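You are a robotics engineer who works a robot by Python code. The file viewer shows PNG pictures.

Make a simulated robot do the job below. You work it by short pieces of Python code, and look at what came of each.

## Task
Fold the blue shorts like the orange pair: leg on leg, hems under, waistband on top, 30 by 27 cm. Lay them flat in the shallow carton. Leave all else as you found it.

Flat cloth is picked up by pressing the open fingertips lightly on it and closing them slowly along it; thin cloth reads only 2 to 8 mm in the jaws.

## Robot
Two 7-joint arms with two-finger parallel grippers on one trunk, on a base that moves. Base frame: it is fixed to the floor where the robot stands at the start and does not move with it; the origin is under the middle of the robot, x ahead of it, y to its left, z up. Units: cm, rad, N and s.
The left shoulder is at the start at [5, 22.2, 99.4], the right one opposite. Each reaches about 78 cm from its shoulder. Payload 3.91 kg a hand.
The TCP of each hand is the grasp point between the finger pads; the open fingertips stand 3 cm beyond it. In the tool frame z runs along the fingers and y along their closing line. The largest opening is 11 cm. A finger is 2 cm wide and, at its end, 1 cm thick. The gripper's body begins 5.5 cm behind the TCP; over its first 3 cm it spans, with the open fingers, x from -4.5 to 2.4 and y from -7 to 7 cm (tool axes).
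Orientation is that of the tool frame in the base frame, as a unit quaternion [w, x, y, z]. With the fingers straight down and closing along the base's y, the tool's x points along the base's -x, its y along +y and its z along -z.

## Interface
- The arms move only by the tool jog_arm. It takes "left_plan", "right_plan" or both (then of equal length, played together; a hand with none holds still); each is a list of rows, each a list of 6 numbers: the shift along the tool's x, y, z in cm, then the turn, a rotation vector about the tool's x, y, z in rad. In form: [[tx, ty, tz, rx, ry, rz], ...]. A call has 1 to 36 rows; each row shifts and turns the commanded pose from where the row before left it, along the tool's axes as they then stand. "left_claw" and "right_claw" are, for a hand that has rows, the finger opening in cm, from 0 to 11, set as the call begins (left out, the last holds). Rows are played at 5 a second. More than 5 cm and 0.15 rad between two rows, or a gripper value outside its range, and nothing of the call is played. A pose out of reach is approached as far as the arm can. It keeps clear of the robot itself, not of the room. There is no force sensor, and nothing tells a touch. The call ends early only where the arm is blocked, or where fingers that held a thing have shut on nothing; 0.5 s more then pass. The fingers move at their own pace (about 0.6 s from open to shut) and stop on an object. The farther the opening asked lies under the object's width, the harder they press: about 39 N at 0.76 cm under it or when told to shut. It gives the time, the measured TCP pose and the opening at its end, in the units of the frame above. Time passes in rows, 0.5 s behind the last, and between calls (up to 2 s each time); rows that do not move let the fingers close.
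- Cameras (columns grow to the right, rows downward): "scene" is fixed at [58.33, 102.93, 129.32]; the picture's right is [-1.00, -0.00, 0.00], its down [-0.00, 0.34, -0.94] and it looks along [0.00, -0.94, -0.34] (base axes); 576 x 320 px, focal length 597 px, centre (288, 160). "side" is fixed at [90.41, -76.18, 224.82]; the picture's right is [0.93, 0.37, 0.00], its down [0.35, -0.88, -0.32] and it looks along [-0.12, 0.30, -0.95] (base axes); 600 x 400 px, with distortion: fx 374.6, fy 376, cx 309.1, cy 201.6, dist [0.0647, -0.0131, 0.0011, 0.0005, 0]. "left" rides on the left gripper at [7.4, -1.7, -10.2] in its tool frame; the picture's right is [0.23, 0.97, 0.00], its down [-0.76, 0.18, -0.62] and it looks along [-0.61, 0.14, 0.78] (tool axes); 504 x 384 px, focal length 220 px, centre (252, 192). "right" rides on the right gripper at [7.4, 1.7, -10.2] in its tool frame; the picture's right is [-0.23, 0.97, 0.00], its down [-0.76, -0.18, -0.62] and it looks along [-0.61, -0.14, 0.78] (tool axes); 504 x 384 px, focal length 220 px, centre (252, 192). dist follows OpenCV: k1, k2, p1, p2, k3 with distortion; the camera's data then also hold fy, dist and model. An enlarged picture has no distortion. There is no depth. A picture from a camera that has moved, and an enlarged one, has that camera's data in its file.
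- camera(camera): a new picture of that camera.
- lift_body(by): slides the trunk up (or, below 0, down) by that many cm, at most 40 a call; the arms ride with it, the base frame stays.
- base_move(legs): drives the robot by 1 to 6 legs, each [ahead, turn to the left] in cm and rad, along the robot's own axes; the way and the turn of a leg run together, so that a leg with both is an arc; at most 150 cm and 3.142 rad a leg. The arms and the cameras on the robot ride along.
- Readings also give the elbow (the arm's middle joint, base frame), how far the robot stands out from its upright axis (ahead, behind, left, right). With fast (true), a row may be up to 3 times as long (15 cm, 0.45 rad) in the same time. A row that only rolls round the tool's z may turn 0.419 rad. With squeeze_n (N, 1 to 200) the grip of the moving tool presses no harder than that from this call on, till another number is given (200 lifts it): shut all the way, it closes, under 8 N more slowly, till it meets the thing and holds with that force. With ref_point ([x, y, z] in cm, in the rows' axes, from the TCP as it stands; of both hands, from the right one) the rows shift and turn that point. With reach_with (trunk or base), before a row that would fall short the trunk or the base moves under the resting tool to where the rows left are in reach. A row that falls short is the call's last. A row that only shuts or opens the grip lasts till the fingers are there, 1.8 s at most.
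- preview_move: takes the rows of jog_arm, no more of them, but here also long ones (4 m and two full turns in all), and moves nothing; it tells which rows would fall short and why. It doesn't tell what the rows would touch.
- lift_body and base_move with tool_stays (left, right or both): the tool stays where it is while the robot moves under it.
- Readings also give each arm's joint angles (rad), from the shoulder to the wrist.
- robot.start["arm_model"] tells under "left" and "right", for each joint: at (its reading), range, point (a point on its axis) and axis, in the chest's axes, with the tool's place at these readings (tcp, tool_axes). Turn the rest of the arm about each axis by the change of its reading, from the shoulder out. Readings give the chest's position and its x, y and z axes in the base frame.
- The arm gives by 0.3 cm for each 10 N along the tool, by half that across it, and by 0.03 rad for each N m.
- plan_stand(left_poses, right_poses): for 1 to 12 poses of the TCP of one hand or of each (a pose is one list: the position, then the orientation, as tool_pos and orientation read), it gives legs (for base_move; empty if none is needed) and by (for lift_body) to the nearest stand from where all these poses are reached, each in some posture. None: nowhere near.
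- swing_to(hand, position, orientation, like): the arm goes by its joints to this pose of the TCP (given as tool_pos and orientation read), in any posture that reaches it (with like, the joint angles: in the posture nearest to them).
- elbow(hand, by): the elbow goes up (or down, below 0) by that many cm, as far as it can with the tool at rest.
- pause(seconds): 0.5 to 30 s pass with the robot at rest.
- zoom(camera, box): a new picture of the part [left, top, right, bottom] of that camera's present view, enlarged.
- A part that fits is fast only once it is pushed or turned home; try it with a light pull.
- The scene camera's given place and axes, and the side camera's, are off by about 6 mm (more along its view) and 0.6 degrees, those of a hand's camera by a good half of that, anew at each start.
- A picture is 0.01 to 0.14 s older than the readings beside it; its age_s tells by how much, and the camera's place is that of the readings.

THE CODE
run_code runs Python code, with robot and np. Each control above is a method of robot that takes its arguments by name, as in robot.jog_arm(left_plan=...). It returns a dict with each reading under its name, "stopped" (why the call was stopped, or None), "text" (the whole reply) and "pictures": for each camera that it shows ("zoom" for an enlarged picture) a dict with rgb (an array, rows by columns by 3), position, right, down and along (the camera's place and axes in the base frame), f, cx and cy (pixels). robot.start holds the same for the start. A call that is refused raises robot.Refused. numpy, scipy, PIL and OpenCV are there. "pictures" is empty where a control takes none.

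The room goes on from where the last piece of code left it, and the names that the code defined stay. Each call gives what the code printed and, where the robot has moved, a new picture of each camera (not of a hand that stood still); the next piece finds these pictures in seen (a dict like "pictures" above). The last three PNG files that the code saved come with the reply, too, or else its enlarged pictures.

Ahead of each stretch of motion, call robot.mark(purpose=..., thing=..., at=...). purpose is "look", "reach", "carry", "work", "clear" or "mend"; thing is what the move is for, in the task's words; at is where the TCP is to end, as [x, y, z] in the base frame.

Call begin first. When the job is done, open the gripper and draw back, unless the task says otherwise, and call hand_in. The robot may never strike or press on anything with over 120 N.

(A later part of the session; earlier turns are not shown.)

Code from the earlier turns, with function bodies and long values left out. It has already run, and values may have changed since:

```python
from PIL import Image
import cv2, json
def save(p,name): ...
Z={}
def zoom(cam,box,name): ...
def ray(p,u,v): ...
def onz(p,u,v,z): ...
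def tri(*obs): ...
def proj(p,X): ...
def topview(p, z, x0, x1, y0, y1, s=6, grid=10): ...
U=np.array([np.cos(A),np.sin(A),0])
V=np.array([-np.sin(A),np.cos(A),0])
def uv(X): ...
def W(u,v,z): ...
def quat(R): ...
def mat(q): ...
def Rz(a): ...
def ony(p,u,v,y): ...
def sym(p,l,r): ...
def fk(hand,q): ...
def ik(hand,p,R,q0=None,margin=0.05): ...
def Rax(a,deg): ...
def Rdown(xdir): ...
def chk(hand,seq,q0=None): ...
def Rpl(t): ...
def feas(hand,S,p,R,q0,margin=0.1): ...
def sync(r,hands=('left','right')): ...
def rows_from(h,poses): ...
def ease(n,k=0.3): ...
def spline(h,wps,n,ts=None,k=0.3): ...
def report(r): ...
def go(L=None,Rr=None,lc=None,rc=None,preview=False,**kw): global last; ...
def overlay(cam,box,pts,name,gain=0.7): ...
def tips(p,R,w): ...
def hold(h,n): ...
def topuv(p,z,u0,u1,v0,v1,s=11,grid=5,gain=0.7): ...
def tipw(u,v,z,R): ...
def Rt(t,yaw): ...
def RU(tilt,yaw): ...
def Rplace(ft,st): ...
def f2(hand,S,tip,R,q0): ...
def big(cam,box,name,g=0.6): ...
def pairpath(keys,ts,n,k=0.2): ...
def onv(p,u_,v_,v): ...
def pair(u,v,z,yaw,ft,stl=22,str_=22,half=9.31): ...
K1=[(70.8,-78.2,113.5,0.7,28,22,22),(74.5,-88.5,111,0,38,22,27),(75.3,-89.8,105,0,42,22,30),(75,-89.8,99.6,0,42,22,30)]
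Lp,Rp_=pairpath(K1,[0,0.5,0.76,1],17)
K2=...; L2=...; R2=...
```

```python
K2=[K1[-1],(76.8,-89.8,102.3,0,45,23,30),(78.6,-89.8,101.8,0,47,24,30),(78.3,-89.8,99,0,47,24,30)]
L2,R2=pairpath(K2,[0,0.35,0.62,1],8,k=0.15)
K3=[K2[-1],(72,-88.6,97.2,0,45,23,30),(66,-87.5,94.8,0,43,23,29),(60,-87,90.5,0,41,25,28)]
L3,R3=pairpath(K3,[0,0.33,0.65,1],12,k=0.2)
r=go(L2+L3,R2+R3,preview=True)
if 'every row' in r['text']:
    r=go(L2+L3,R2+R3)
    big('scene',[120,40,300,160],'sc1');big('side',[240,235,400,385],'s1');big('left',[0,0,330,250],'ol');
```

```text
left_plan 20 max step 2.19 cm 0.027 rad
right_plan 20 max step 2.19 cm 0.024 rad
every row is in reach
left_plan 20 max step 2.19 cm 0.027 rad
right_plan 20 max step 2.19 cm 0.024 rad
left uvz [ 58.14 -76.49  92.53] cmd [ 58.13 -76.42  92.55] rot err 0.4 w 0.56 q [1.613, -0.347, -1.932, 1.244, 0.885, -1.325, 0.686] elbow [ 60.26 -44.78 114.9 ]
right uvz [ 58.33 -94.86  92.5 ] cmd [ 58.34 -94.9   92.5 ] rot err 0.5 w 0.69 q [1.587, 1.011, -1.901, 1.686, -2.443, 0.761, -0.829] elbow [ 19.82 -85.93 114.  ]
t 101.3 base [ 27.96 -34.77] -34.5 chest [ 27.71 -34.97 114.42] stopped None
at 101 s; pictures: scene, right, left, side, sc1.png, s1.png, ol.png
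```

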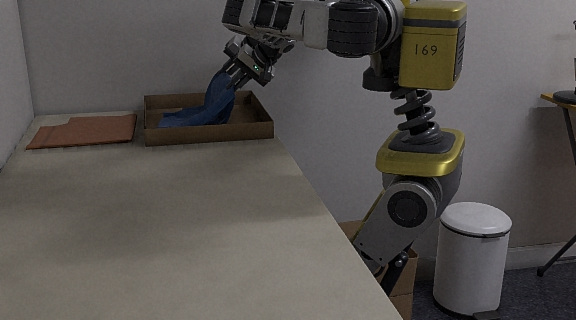

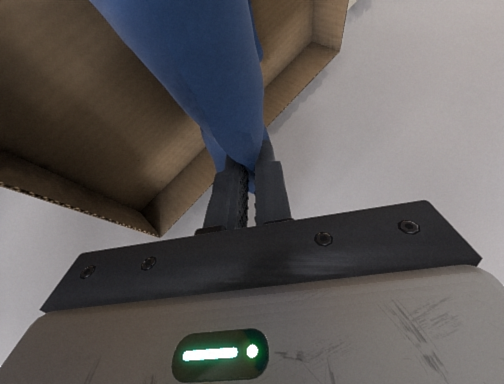

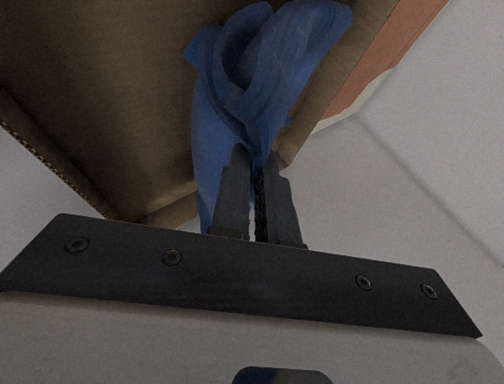

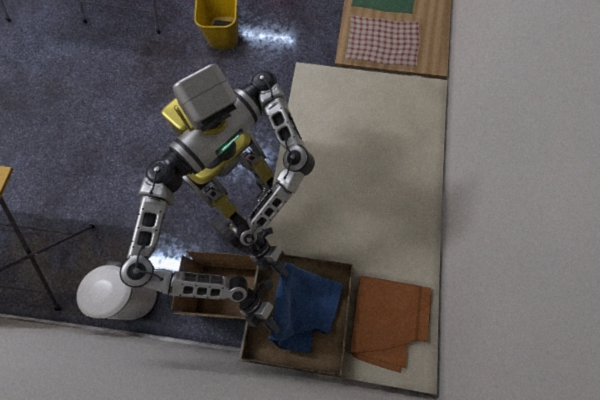

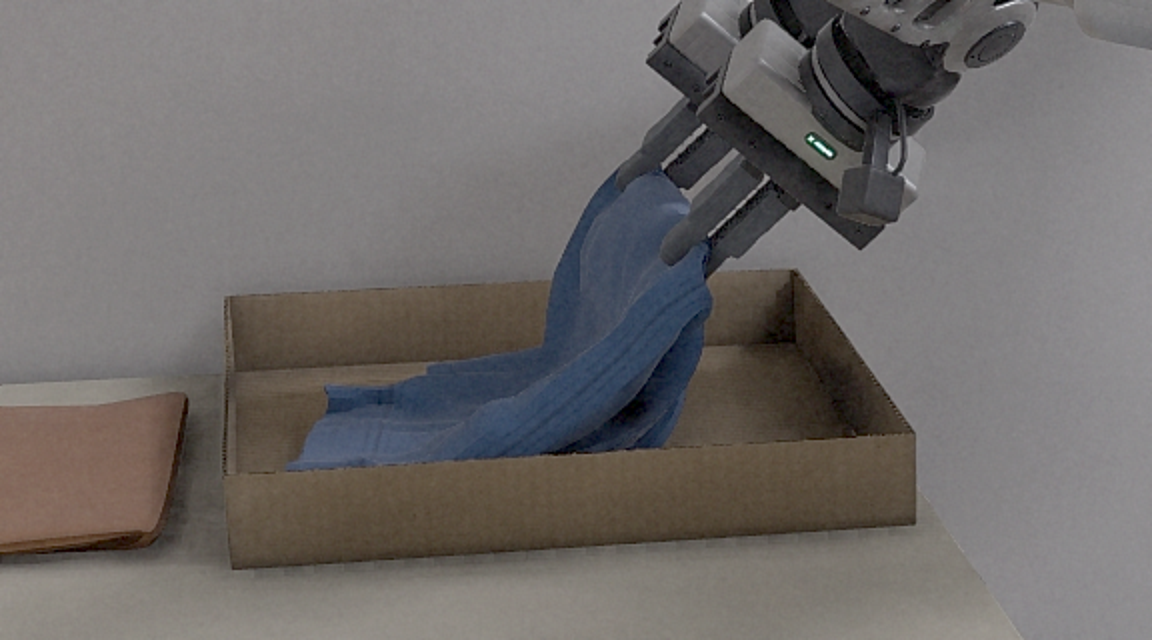

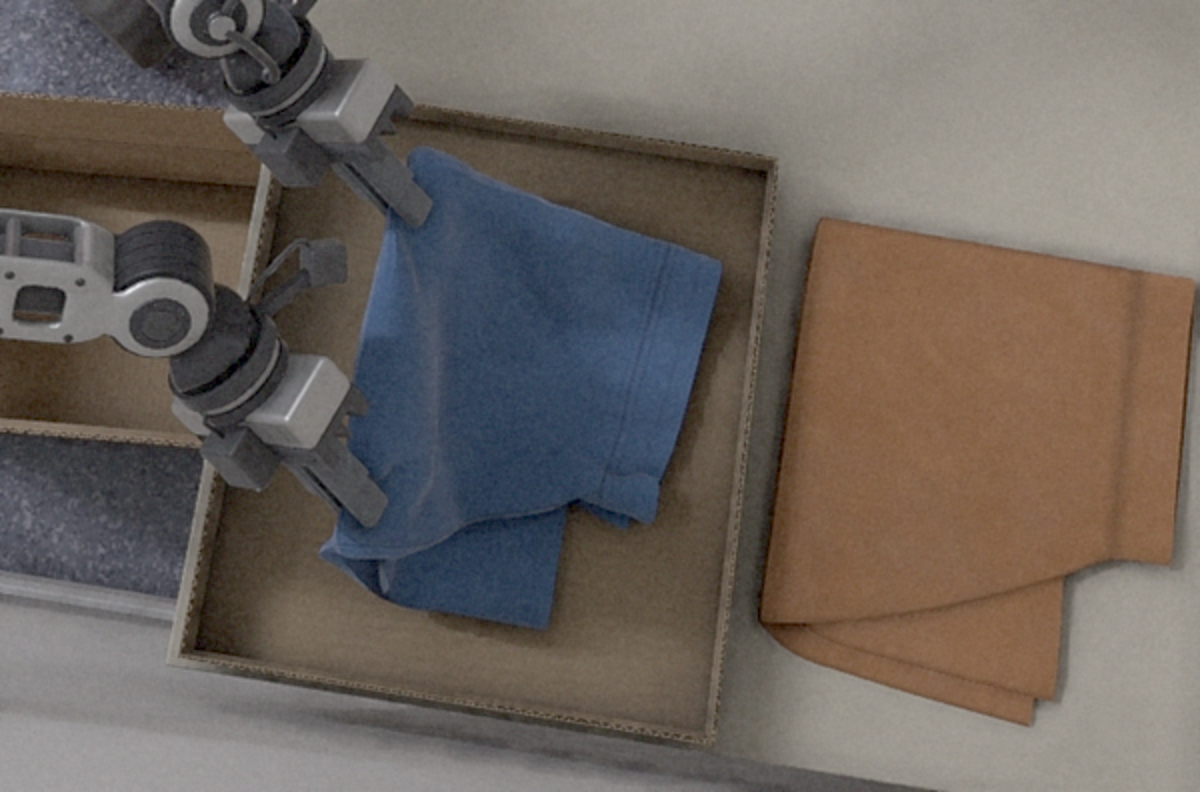

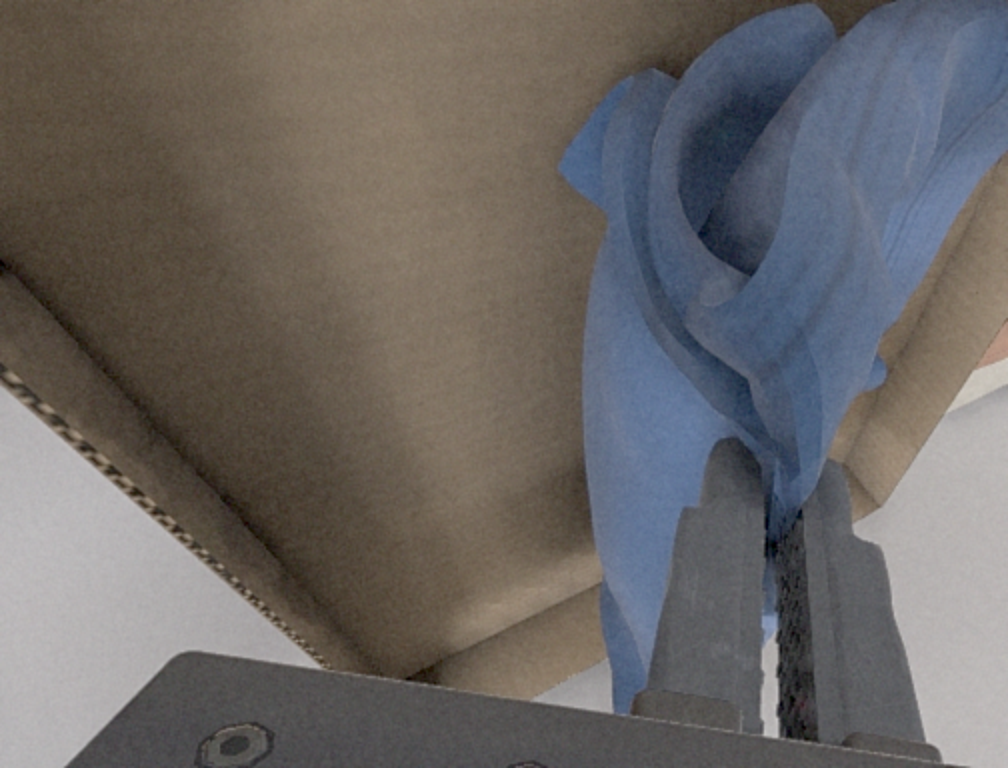

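```python
big('left',[160,0,300,110],'ol',0.5);big('right',[120,60,320,230],'or',0.5);big('side',[262,315,330,360],'s2',0.55)
for z in(78.6,80,82):print(uv(onz(seen['left'],183,55,z)),uv(onz(seen['left'],207,25,z)),uv(onz(seen['left'],199,69,z)),uv(onz(seen['left'],266,2,z)))
```

```text
[ 61.05 -78.41  78.6 ] [ 63.34 -76.34  78.6 ] [ 62.59 -80.09  78.6 ] [ 69.27 -75.22  78.6 ]
[ 60.39 -77.39  80.  ] [ 62.49 -75.48  80.  ] [ 61.8  -78.93  80.  ] [ 67.94 -74.45  80.  ]
[ 59.43 -75.92  82.  ] [ 61.28 -74.25  82.  ] [ 60.67 -77.27  82.  ] [ 66.05 -73.34  82.  ]
at 101 s; pictures: ol.png, or.png, s2.png
```

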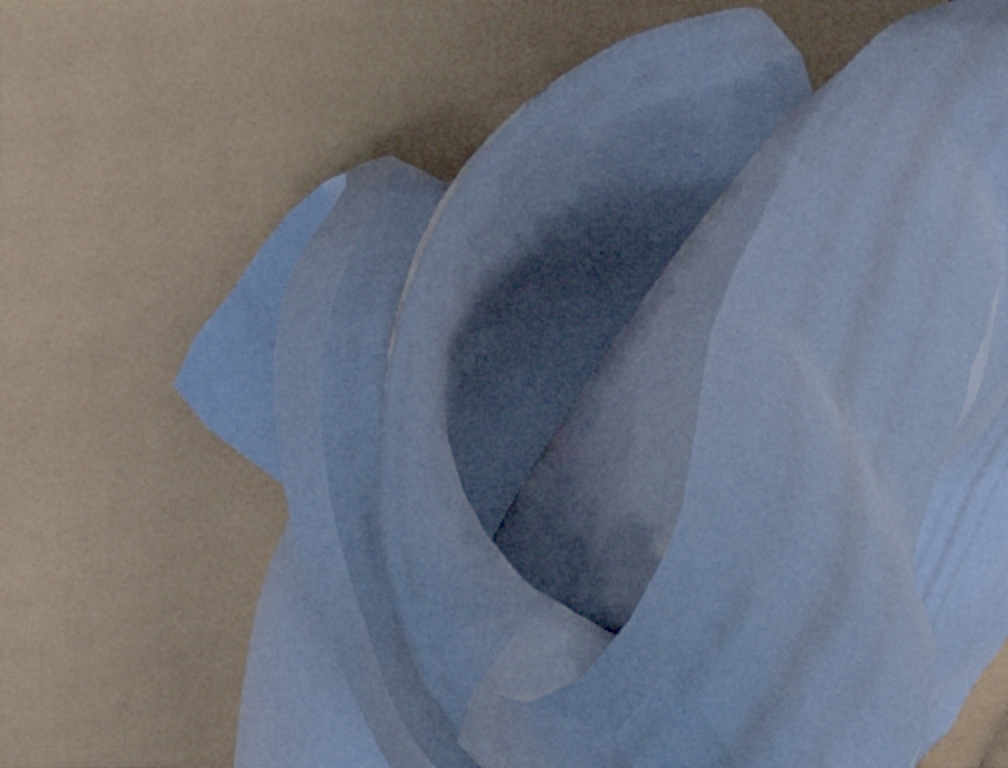

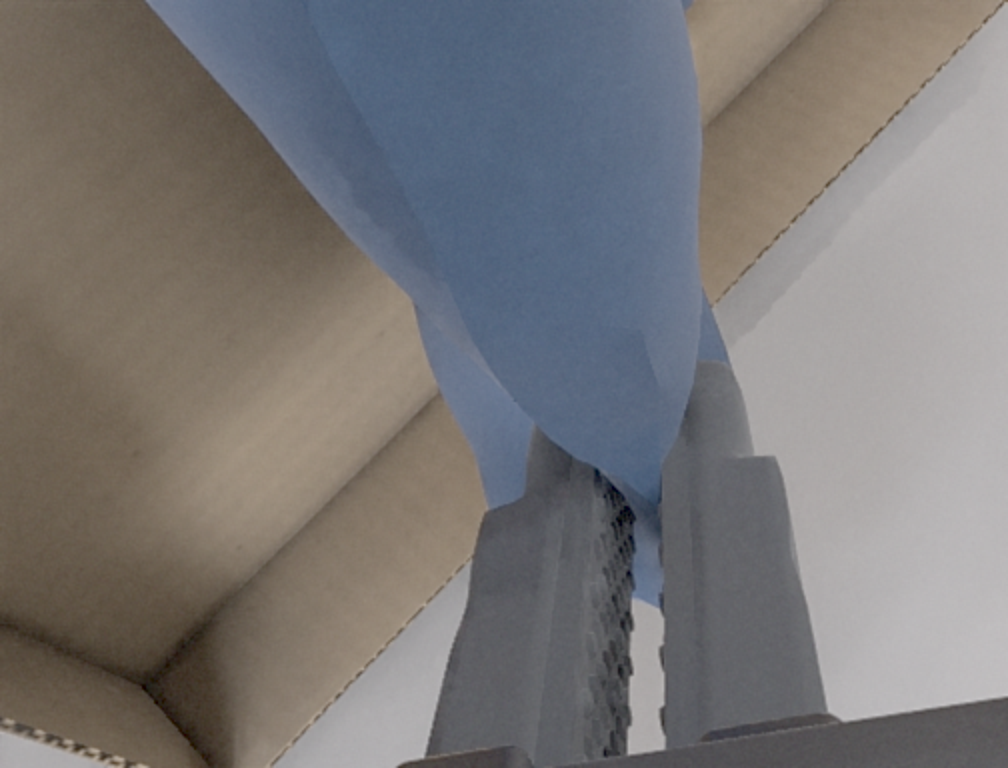

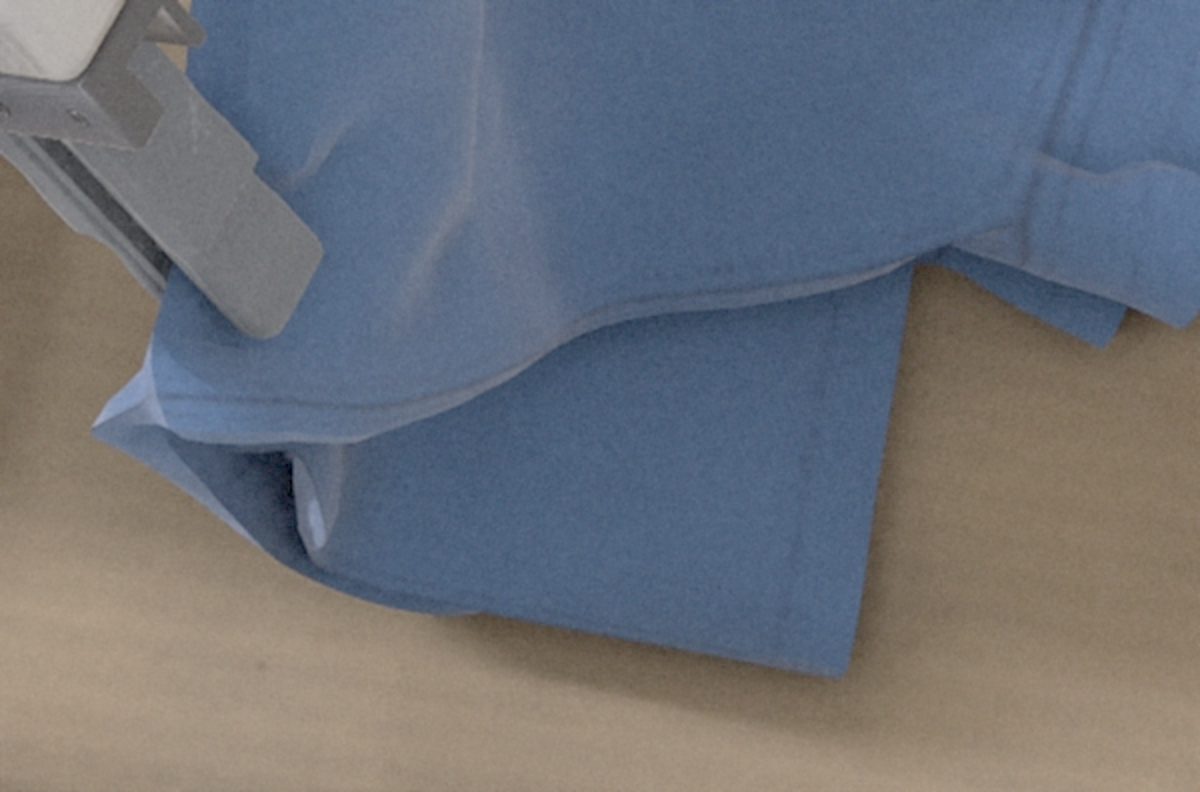

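```python
print('hem corner now',uv(onz(Z['s2'],423,338,79)),'waist',uv(onz(Z['s1'],360,132,79.3)),uv(onz(Z['s1'],328,242,79.3)))
K4=[K3[-1],(67,-87.8,96.5,0,43,23,29),(74.5,-88.8,101.5,0,46,23,30),(79,-89,102.3,0,48,24,30),(78.8,-89,99.6,0,48,24,30)]
L4,R4=pairpath(K4,[0,0.3,0.6,0.82,1],16,k=0.2)
K5=[(71.5,-88.7,97.1,0,47,24,30),(64.3,-88.2,93.2,0,45,24,29),(59,-87.8,88.8,0,42,26,28),(56,-87.5,85.8,0,39,27,27),(55.2,-87.4,84.6,0,38,28,26)]
P5=[pair(*k) for k in K5];L5=[p[0] for p in P5];R5=[p[1] for p in P5]
r=go(L4+L5,R4+R5,preview=True)
if 'every row' in r['text']:
    robot.mark(purpose='mend',thing='blue shorts (hem corner folded under)',at=[float(x) for x in R4[-1][0]])
    r=go(L4,R4)
    big('scene',[120,20,300,160],'sc1');big('side',[240,235,400,385],'s1');big('left',[0,0,330,250],'ol');
```

```text
hem corner now [  71.68 -102.16   79.  ] waist [ 80.26 -76.54  79.3 ] [ 77.72 -91.9   79.3 ]
left_plan 21 max step 8.11 cm 0.063 rad
right_plan 21 max step 8.12 cm 0.055 rad
every row is in reach
left_plan 16 max step 2.53 cm 0.018 rad
right_plan 16 max step 2.53 cm 0.016 rad
left uvz [ 76.65 -78.48 101.39] cmd [ 76.68 -78.47 101.43] rot err 0.3 w 0.56 q [1.689, -0.204, -1.868, 0.864, 0.963, -1.094, 0.178] elbow [ 63.53 -42.27 117.2 ]
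right uvz [ 76.98 -96.76 101.31] cmd [ 76.95 -96.81 101.34] rot err 0.3 w 0.69 q [1.62, 0.4, -1.791, 0.836, -2.063, 0.661, -1.157] elbow [ 36.84 -80.12 115.3 ]
t 105.2 base [ 27.96 -34.77] -34.6 chest [ 27.72 -34.98 114.4 ] stopped None
at 106 s; pictures: scene, right, left, side, sc1.png, s1.png, ol.png
```

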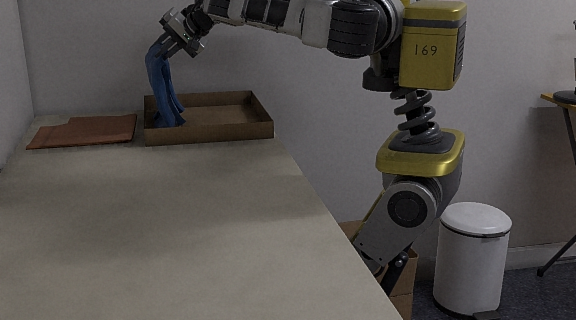

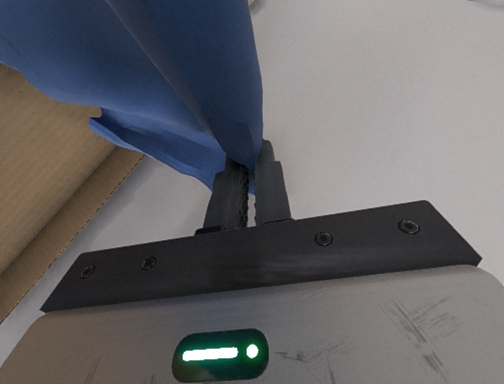

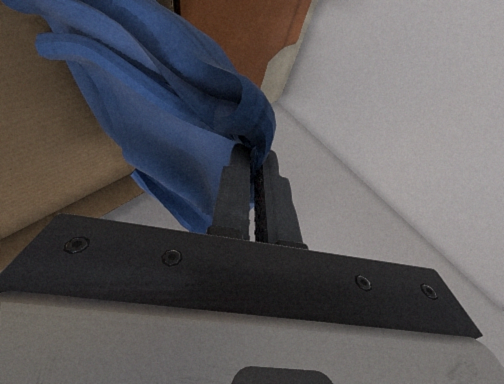

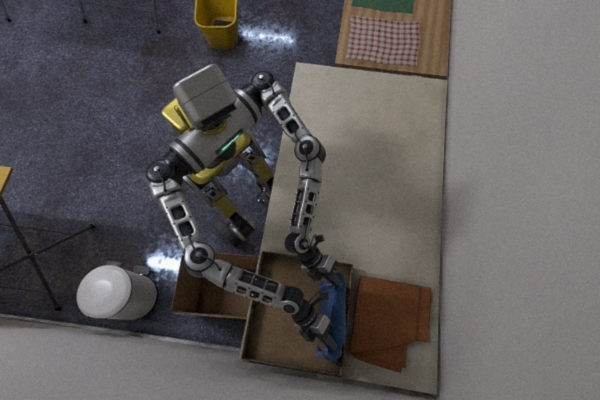

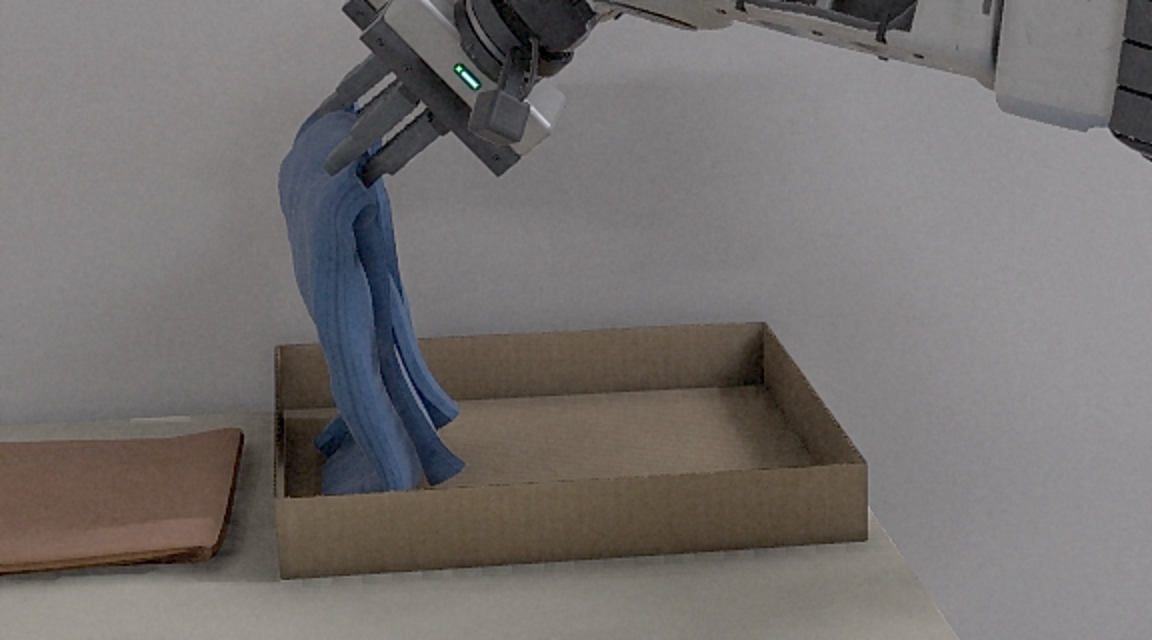

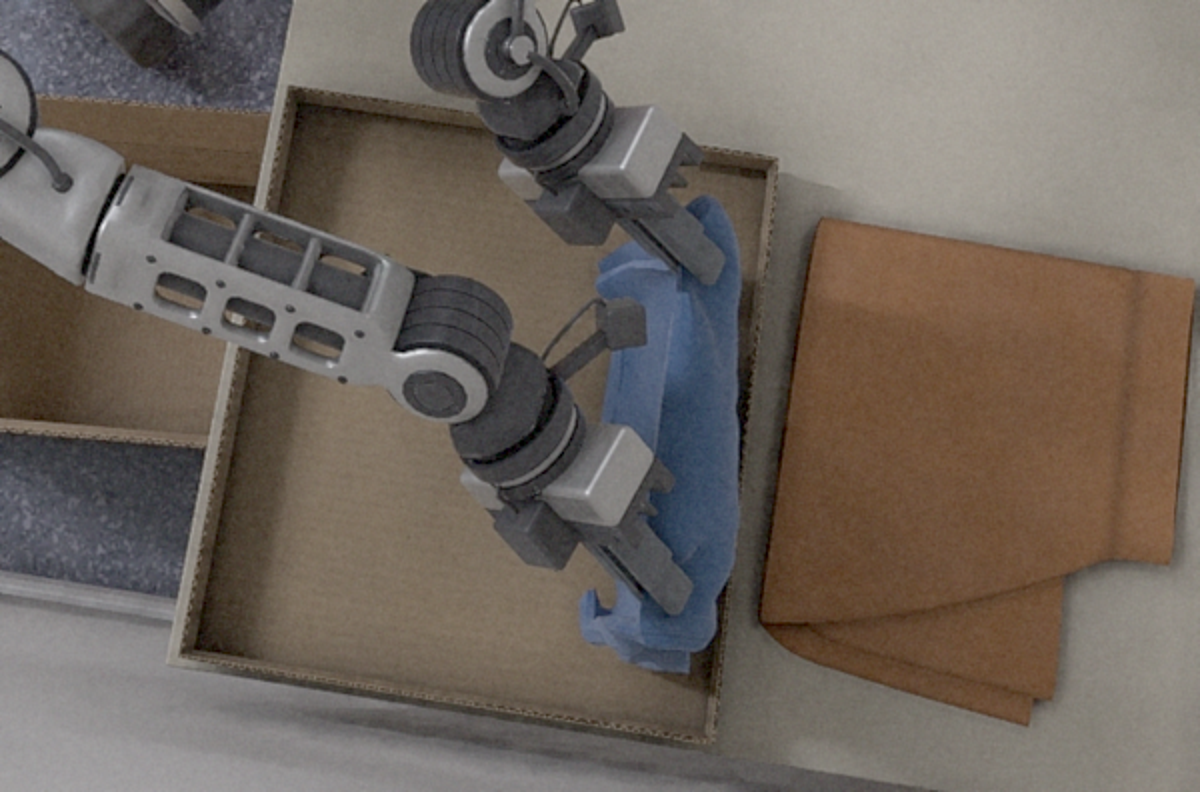

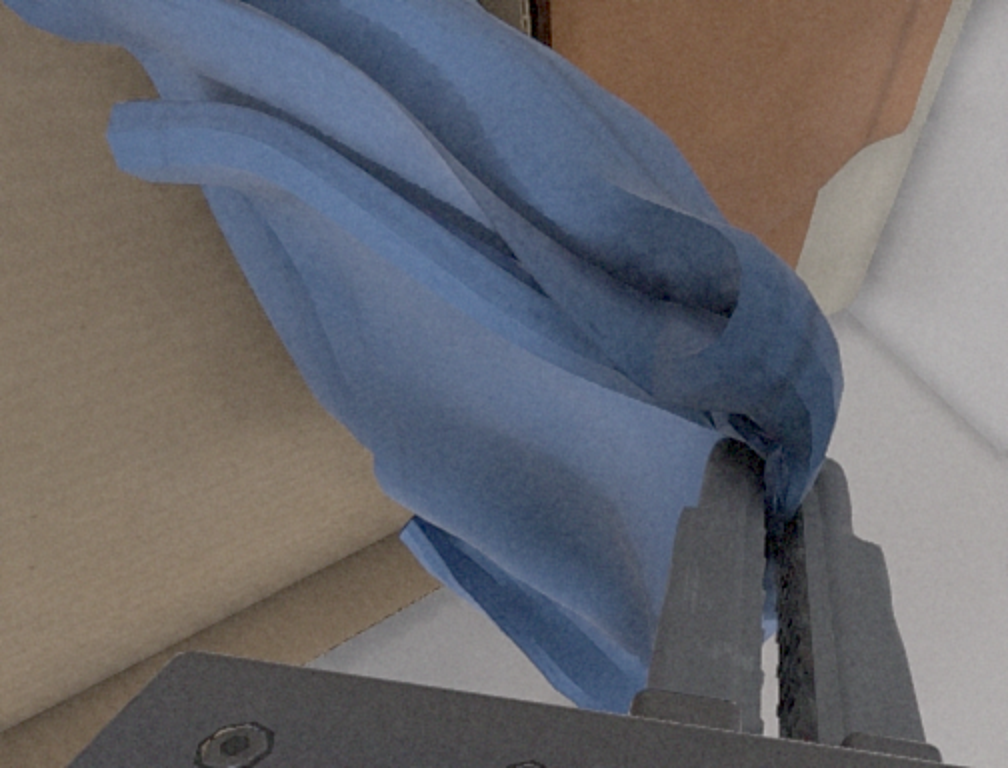

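```python
K5=[(71.5,-88.8,96.8,0,47,24,30),(65,-88.4,92,0,45,24,29),(60.3,-88,87.6,0,42,26,28),(57.5,-87.8,84.9,0,40,27,27),(56,-87.7,83.2,0,38,28,26),(55.3,-87.6,82.1,0,37,28,25),(55.0,-87.6,81.5,0,37,28,25)]
P5=[pair(*k) for k in K5];L5=[p[0] for p in P5];R5=[p[1] for p in P5]
# clearance of the gripper bodies over the carton's near rim (u 48..49, z 82.8)
for (p,R) in P5[-1]:
    pts=np.array([uv(p+R@np.array([x,y,z])) for x in(-4.5,2.4) for y in np.linspace(-7,7,57) for z in(-5.5,-8.5)])
    m=(pts[:,0]>47.5)&(pts[:,0]<49.3);print('lowest over rim',pts[m,2].min(),'lowest',pts[pts[:,2].argmin()])
r=go(L5,R5,preview=True)
if 'every row' in r['text']:
    robot.mark(purpose='carry',thing='blue shorts (lay flat in the shallow carton)',at=[float(x) for x in R5[-1][0]])
    r=go(L5,R5,fast=True)
    big('scene',[130,60,300,155],'sc1');big('side',[240,235,400,385],'s1');big('left',[100,0,400,230],'ol');
```

```text
lowest over rim 84.04 lowest [ 45.49 -72.18  82.38]
lowest over rim 84.28 lowest [ 45.47 -91.14  82.63]
left_plan 7 max step 8.00 cm 0.063 rad
right_plan 7 max step 8.00 cm 0.055 rad
every row is in reach
left_plan 7 max step 8.00 cm 0.063 rad
right_plan 7 max step 8.00 cm 0.055 rad
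left uvz [ 53.36 -76.85  83.7 ] cmd [ 53.32 -76.88  83.62] rot err 0.2 w 0.56 q [1.271, -0.389, -1.892, 1.143, 0.571, -1.306, 0.714] elbow [ 57.93 -44.64 105.8 ]
right uvz [ 53.44 -95.67  83.72] cmd [ 53.44 -95.64  83.67] rot err 0.2 w 0.69 q [1.457, 1.065, -1.988, 1.635, -2.529, 0.597, -0.803] elbow [ 18.   -85.81 111.7 ]
t 108.3 base [ 27.96 -34.77] -34.6 chest [ 27.7  -34.96 114.3 ] stopped None
at 108 s; pictures: scene, right, left, side, sc1.png, s1.png, ol.png
```

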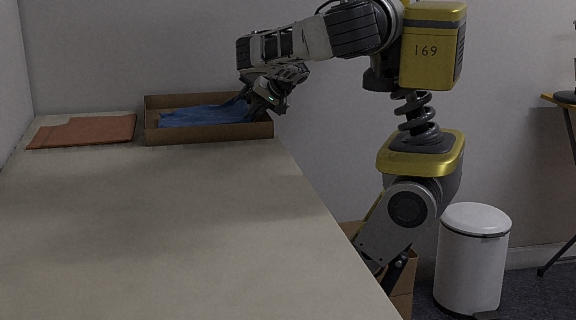

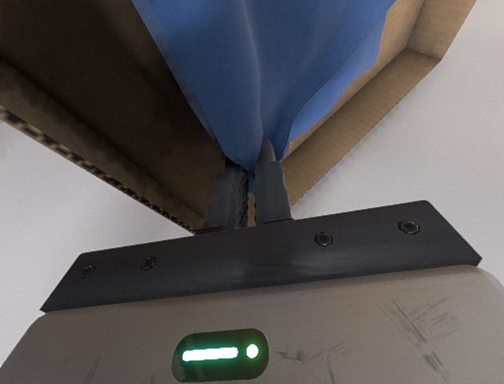

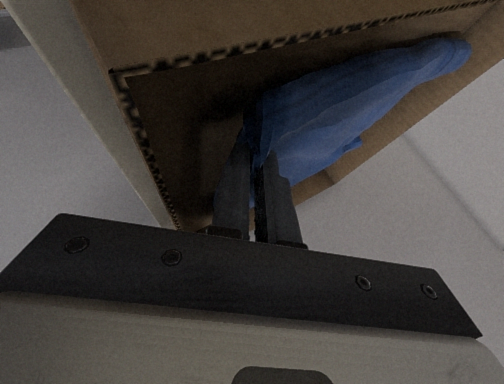

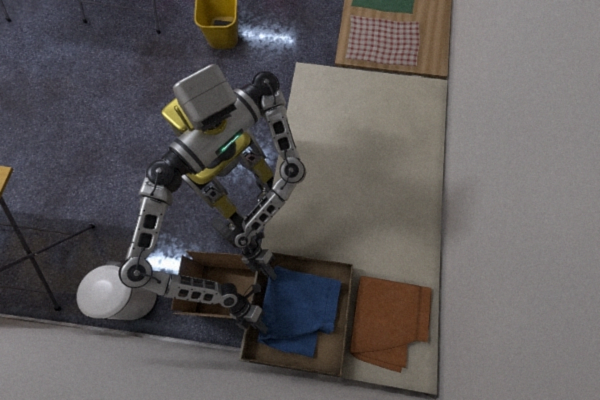

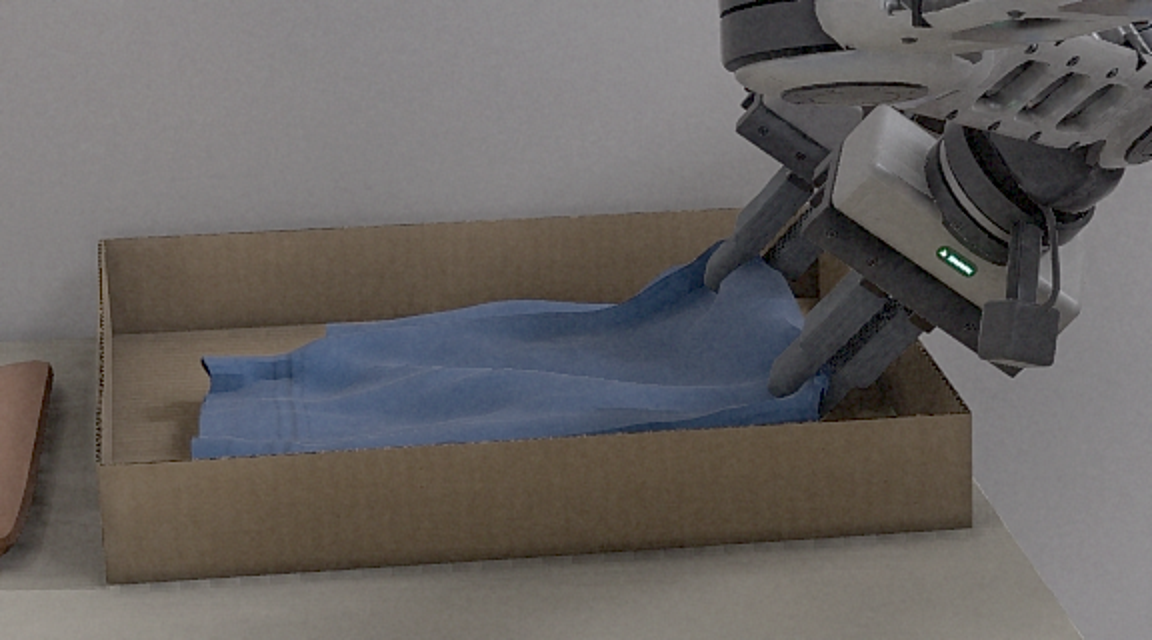

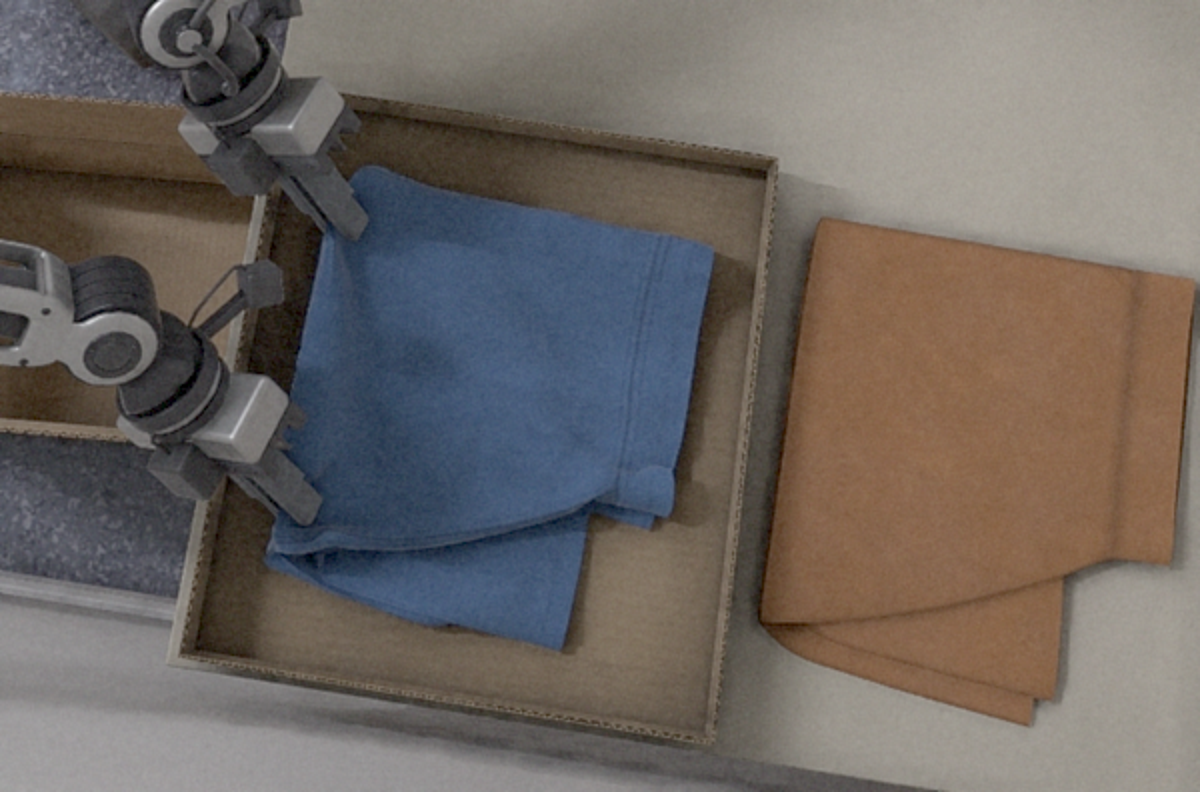

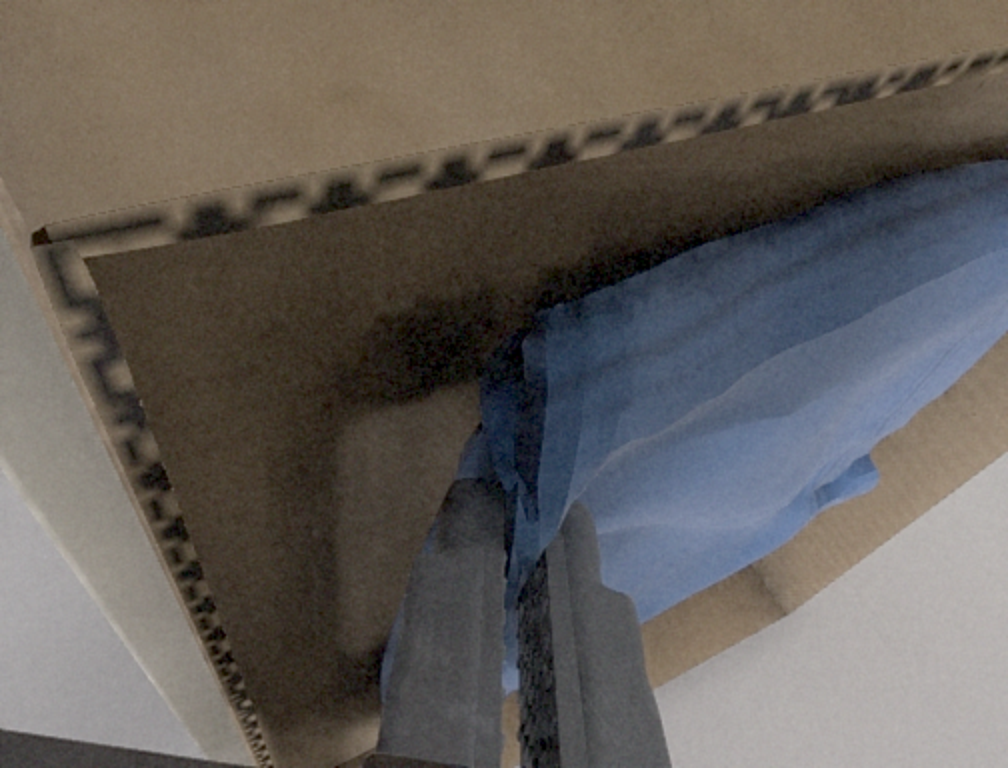

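```python
K6=[K5[-1],(54.6,-87.2,82.1,0,37,28,25),(53.3,-86.0,83.8,0,37,28,25),(52,-84,88,0,33,27,25),(52,-78,97,0,20,22,22)]
L6,R6=pairpath(K6,[0,0.2,0.4,0.62,1],14,k=0.2)
r=go(L6,R6,preview=True)
if 'every row' in r['text']:
    robot.mark(purpose='clear',thing='blue shorts',at=[float(x) for x in R6[-1][0]])
    r=go(L6,R6,lc=3.2,rc=3.2,squeeze_n=200)
    big('scene',[130,60,300,155],'sc1');big('side',[240,235,440,385],'s1')
    Image.fromarray(topuv(Z['s1'],80,42,120,-112,-62,12)).save('t1.png')
```

```text
left_plan 14 max step 2.59 cm 0.059 rad
right_plan 14 max step 2.60 cm 0.057 rad
every row is in reach
left_plan 14 max step 2.59 cm 0.059 rad
right_plan 14 max step 2.60 cm 0.057 rad
left uvz [ 50.99 -67.59  99.64] cmd [ 50.97 -67.57  99.61] rot err 0.1 w 3.17 q [1.475, -0.117, -1.438, 1.731, 0.981, -1.707, 0.721] elbow [ 65.38 -40.56 111.8 ]
right uvz [ 51.19 -86.15  99.64] cmd [ 51.13 -86.19  99.61] rot err 0.2 w 3.18 q [1.89, 1.084, -1.89, 2.016, -1.944, 1.295, -1.11] elbow [ 17.15 -85.5  118.7 ]
t 112.5 base [ 27.96 -34.77] -34.6 chest [ 27.7  -34.95 114.37] stopped None
at 113 s; pictures: scene, right, left, side, sc1.png, s1.png, t1.png
```

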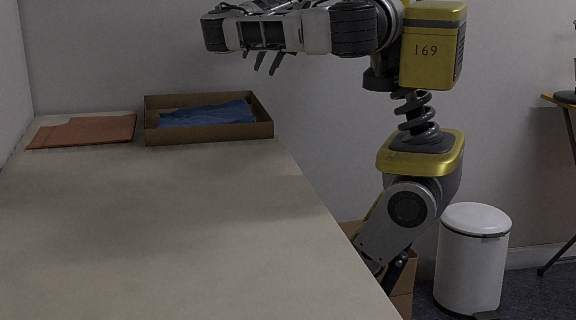

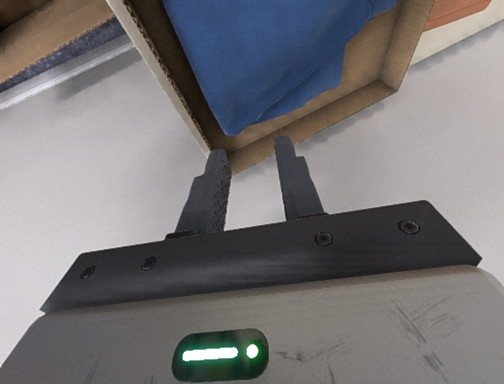

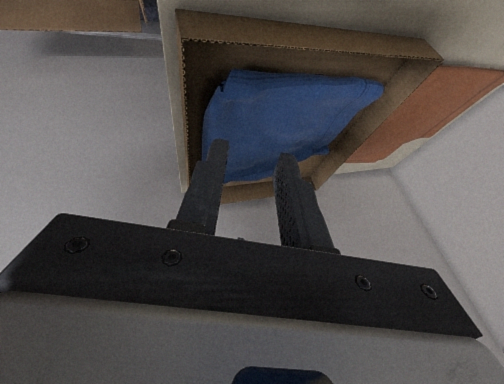

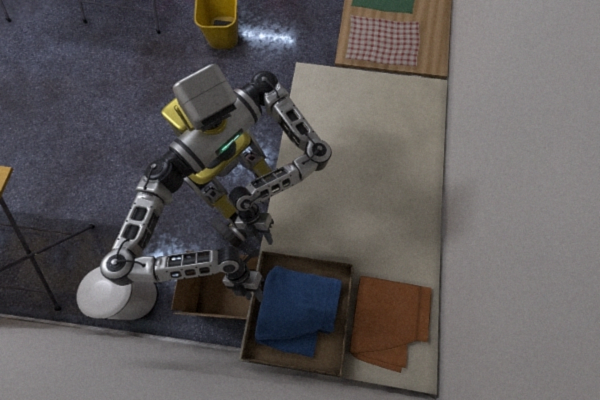

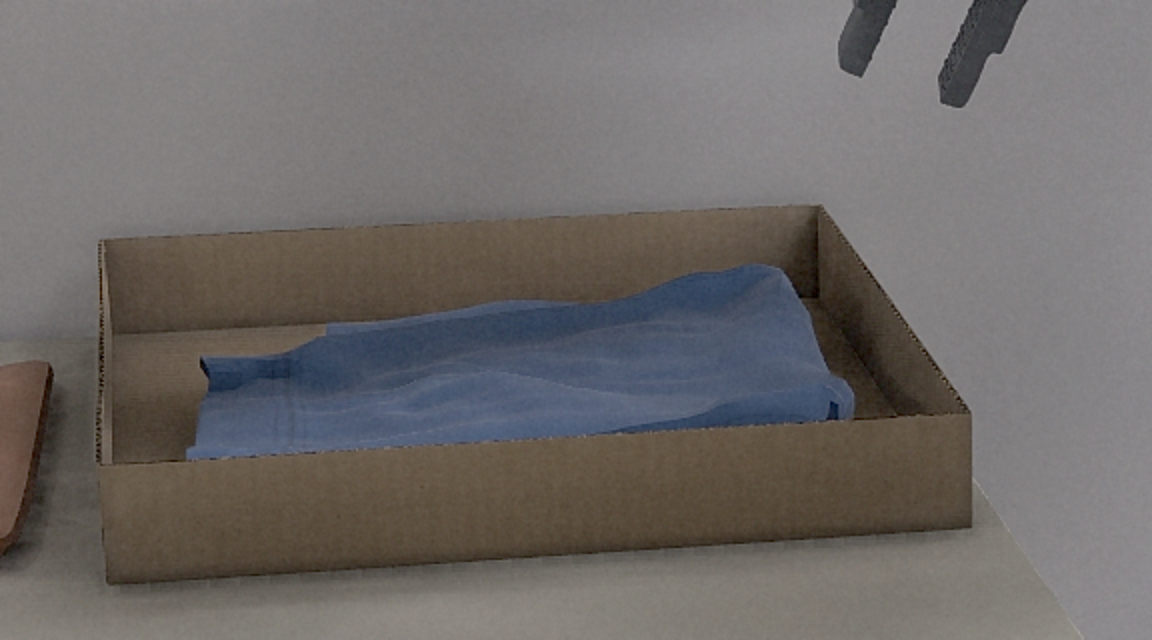

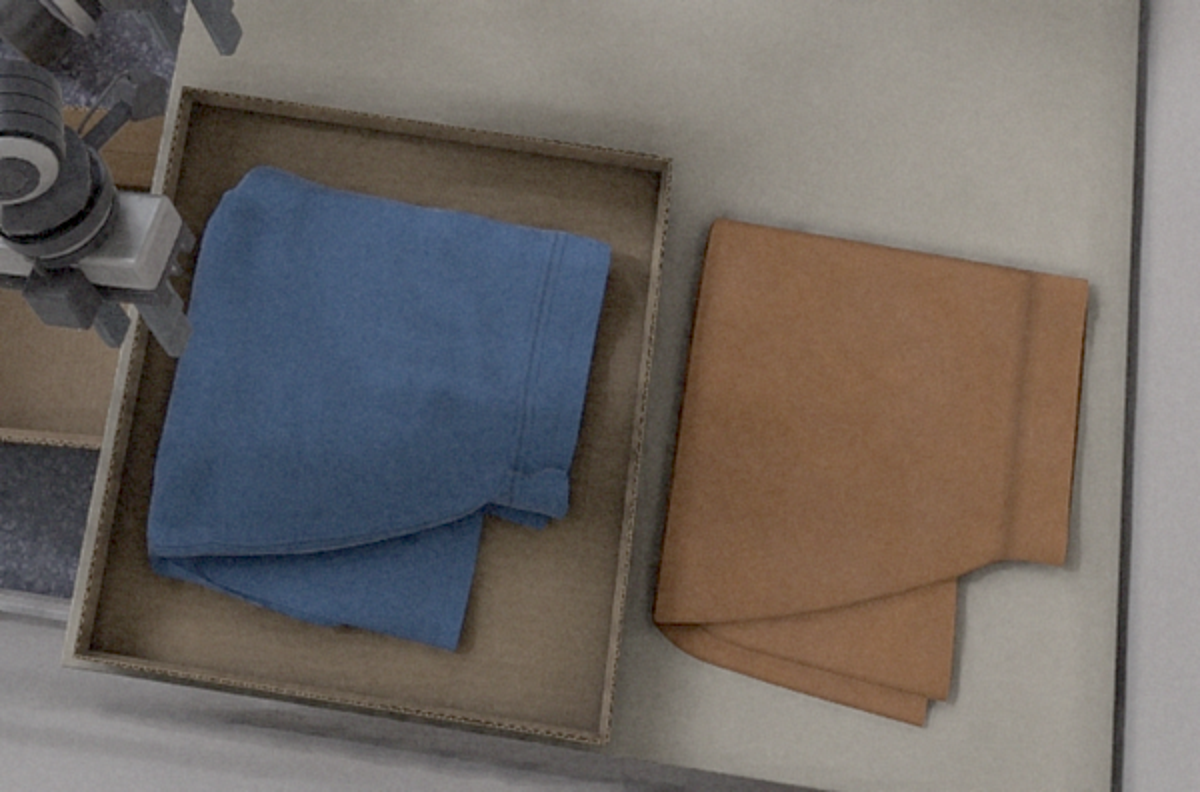

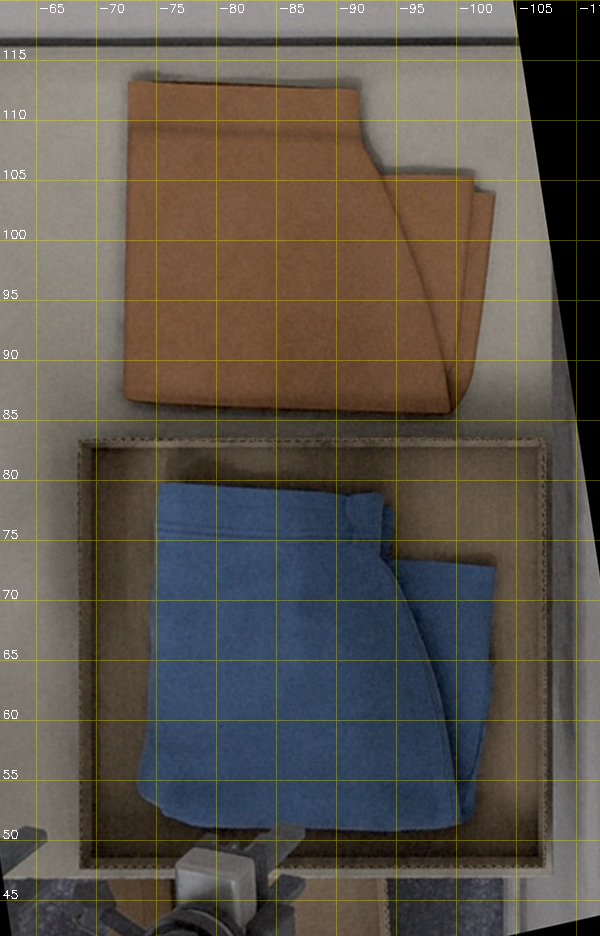

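```python
s1=Z['s1'];sc=Z['sc1'];Rc=seen['right'];Lc=seen['left']
for n,obs in dict(
 fold_right=[(s1,157/2,552/2),(sc,765/2,266/2),(Rc,232,135)],
 fold_left=[(s1,250/2,172/2),(sc,835/2,398/2),(Lc,229,71)],
 waist_right=[(s1,567/2,514/2),(sc,203/2,357/2)],
 waist_left=[(s1,610/2,244/2),(sc,187/2,449/2),(Lc,383,86)],
 hem=[(s1,457/2,648/2),(sc,327/2,324/2),(Rc,340,84)],
 cb=[(s1,672/2,157/2),(sc,98/2,464/2)],ca=[(s1,184/2,87/2),(sc,970/2,412/2)]).items():
    X,e=tri(*obs);print(n,uv(X),e)
im=topuv(s1,80.3,42,120,-112,-62,12,grid=0).astype(int)
for n,m in dict(blue=(im[...,2]-im[...,0]>25),orange=(im[...,0]-im[...,2]>50)&(np.arange(im.shape[0])[:,None]<430)).items():
    m=cv2.morphologyEx(m.astype(np.uint8),cv2.MORPH_OPEN,np.ones((3,3),np.uint8))
    c=max(cv2.findContours(m,cv2.RETR_EXTERNAL,cv2.CHAIN_APPROX_NONE)[0],key=cv2.contourArea)
    rr=cv2.minAreaRect(c);print(n,np.array(rr[1])/12,rr[2],cv2.contourArea(c)/144)
big('right',[140,0,420,170],'or',0.55);big('left',[170,40,410,210],'ol',0.55);big('scene',[200,85,275,127],'sc2',0.55);
```

```text
fold_right [ 52.22 -99.77  81.48] [0.33, 0.89, 0.93]
fold_left [ 53.51 -73.55  81.97] [0.83, 1.0, 0.96]
waist_right [ 78.55 -93.61  80.46] [0.48, 0.48]
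waist_left [ 79.48 -75.1   81.34] [0.37, 0.36, 0.46]
hem [  72.85 -102.52   79.46] [0.59, 0.83, 0.91]
cb [ 82.93 -69.02  83.06] [0.19, 0.19]
ca [ 48.01 -69.14  82.73] [0.23, 0.23]
blue [28.68516541 28.3627828 ] 3.2789864540100098 716.8541666666666
orange [30.31903076 26.47755941] 0.9992436170578003 662.6840277777778
at 113 s; pictures: or.png, ol.png, sc2.png
```

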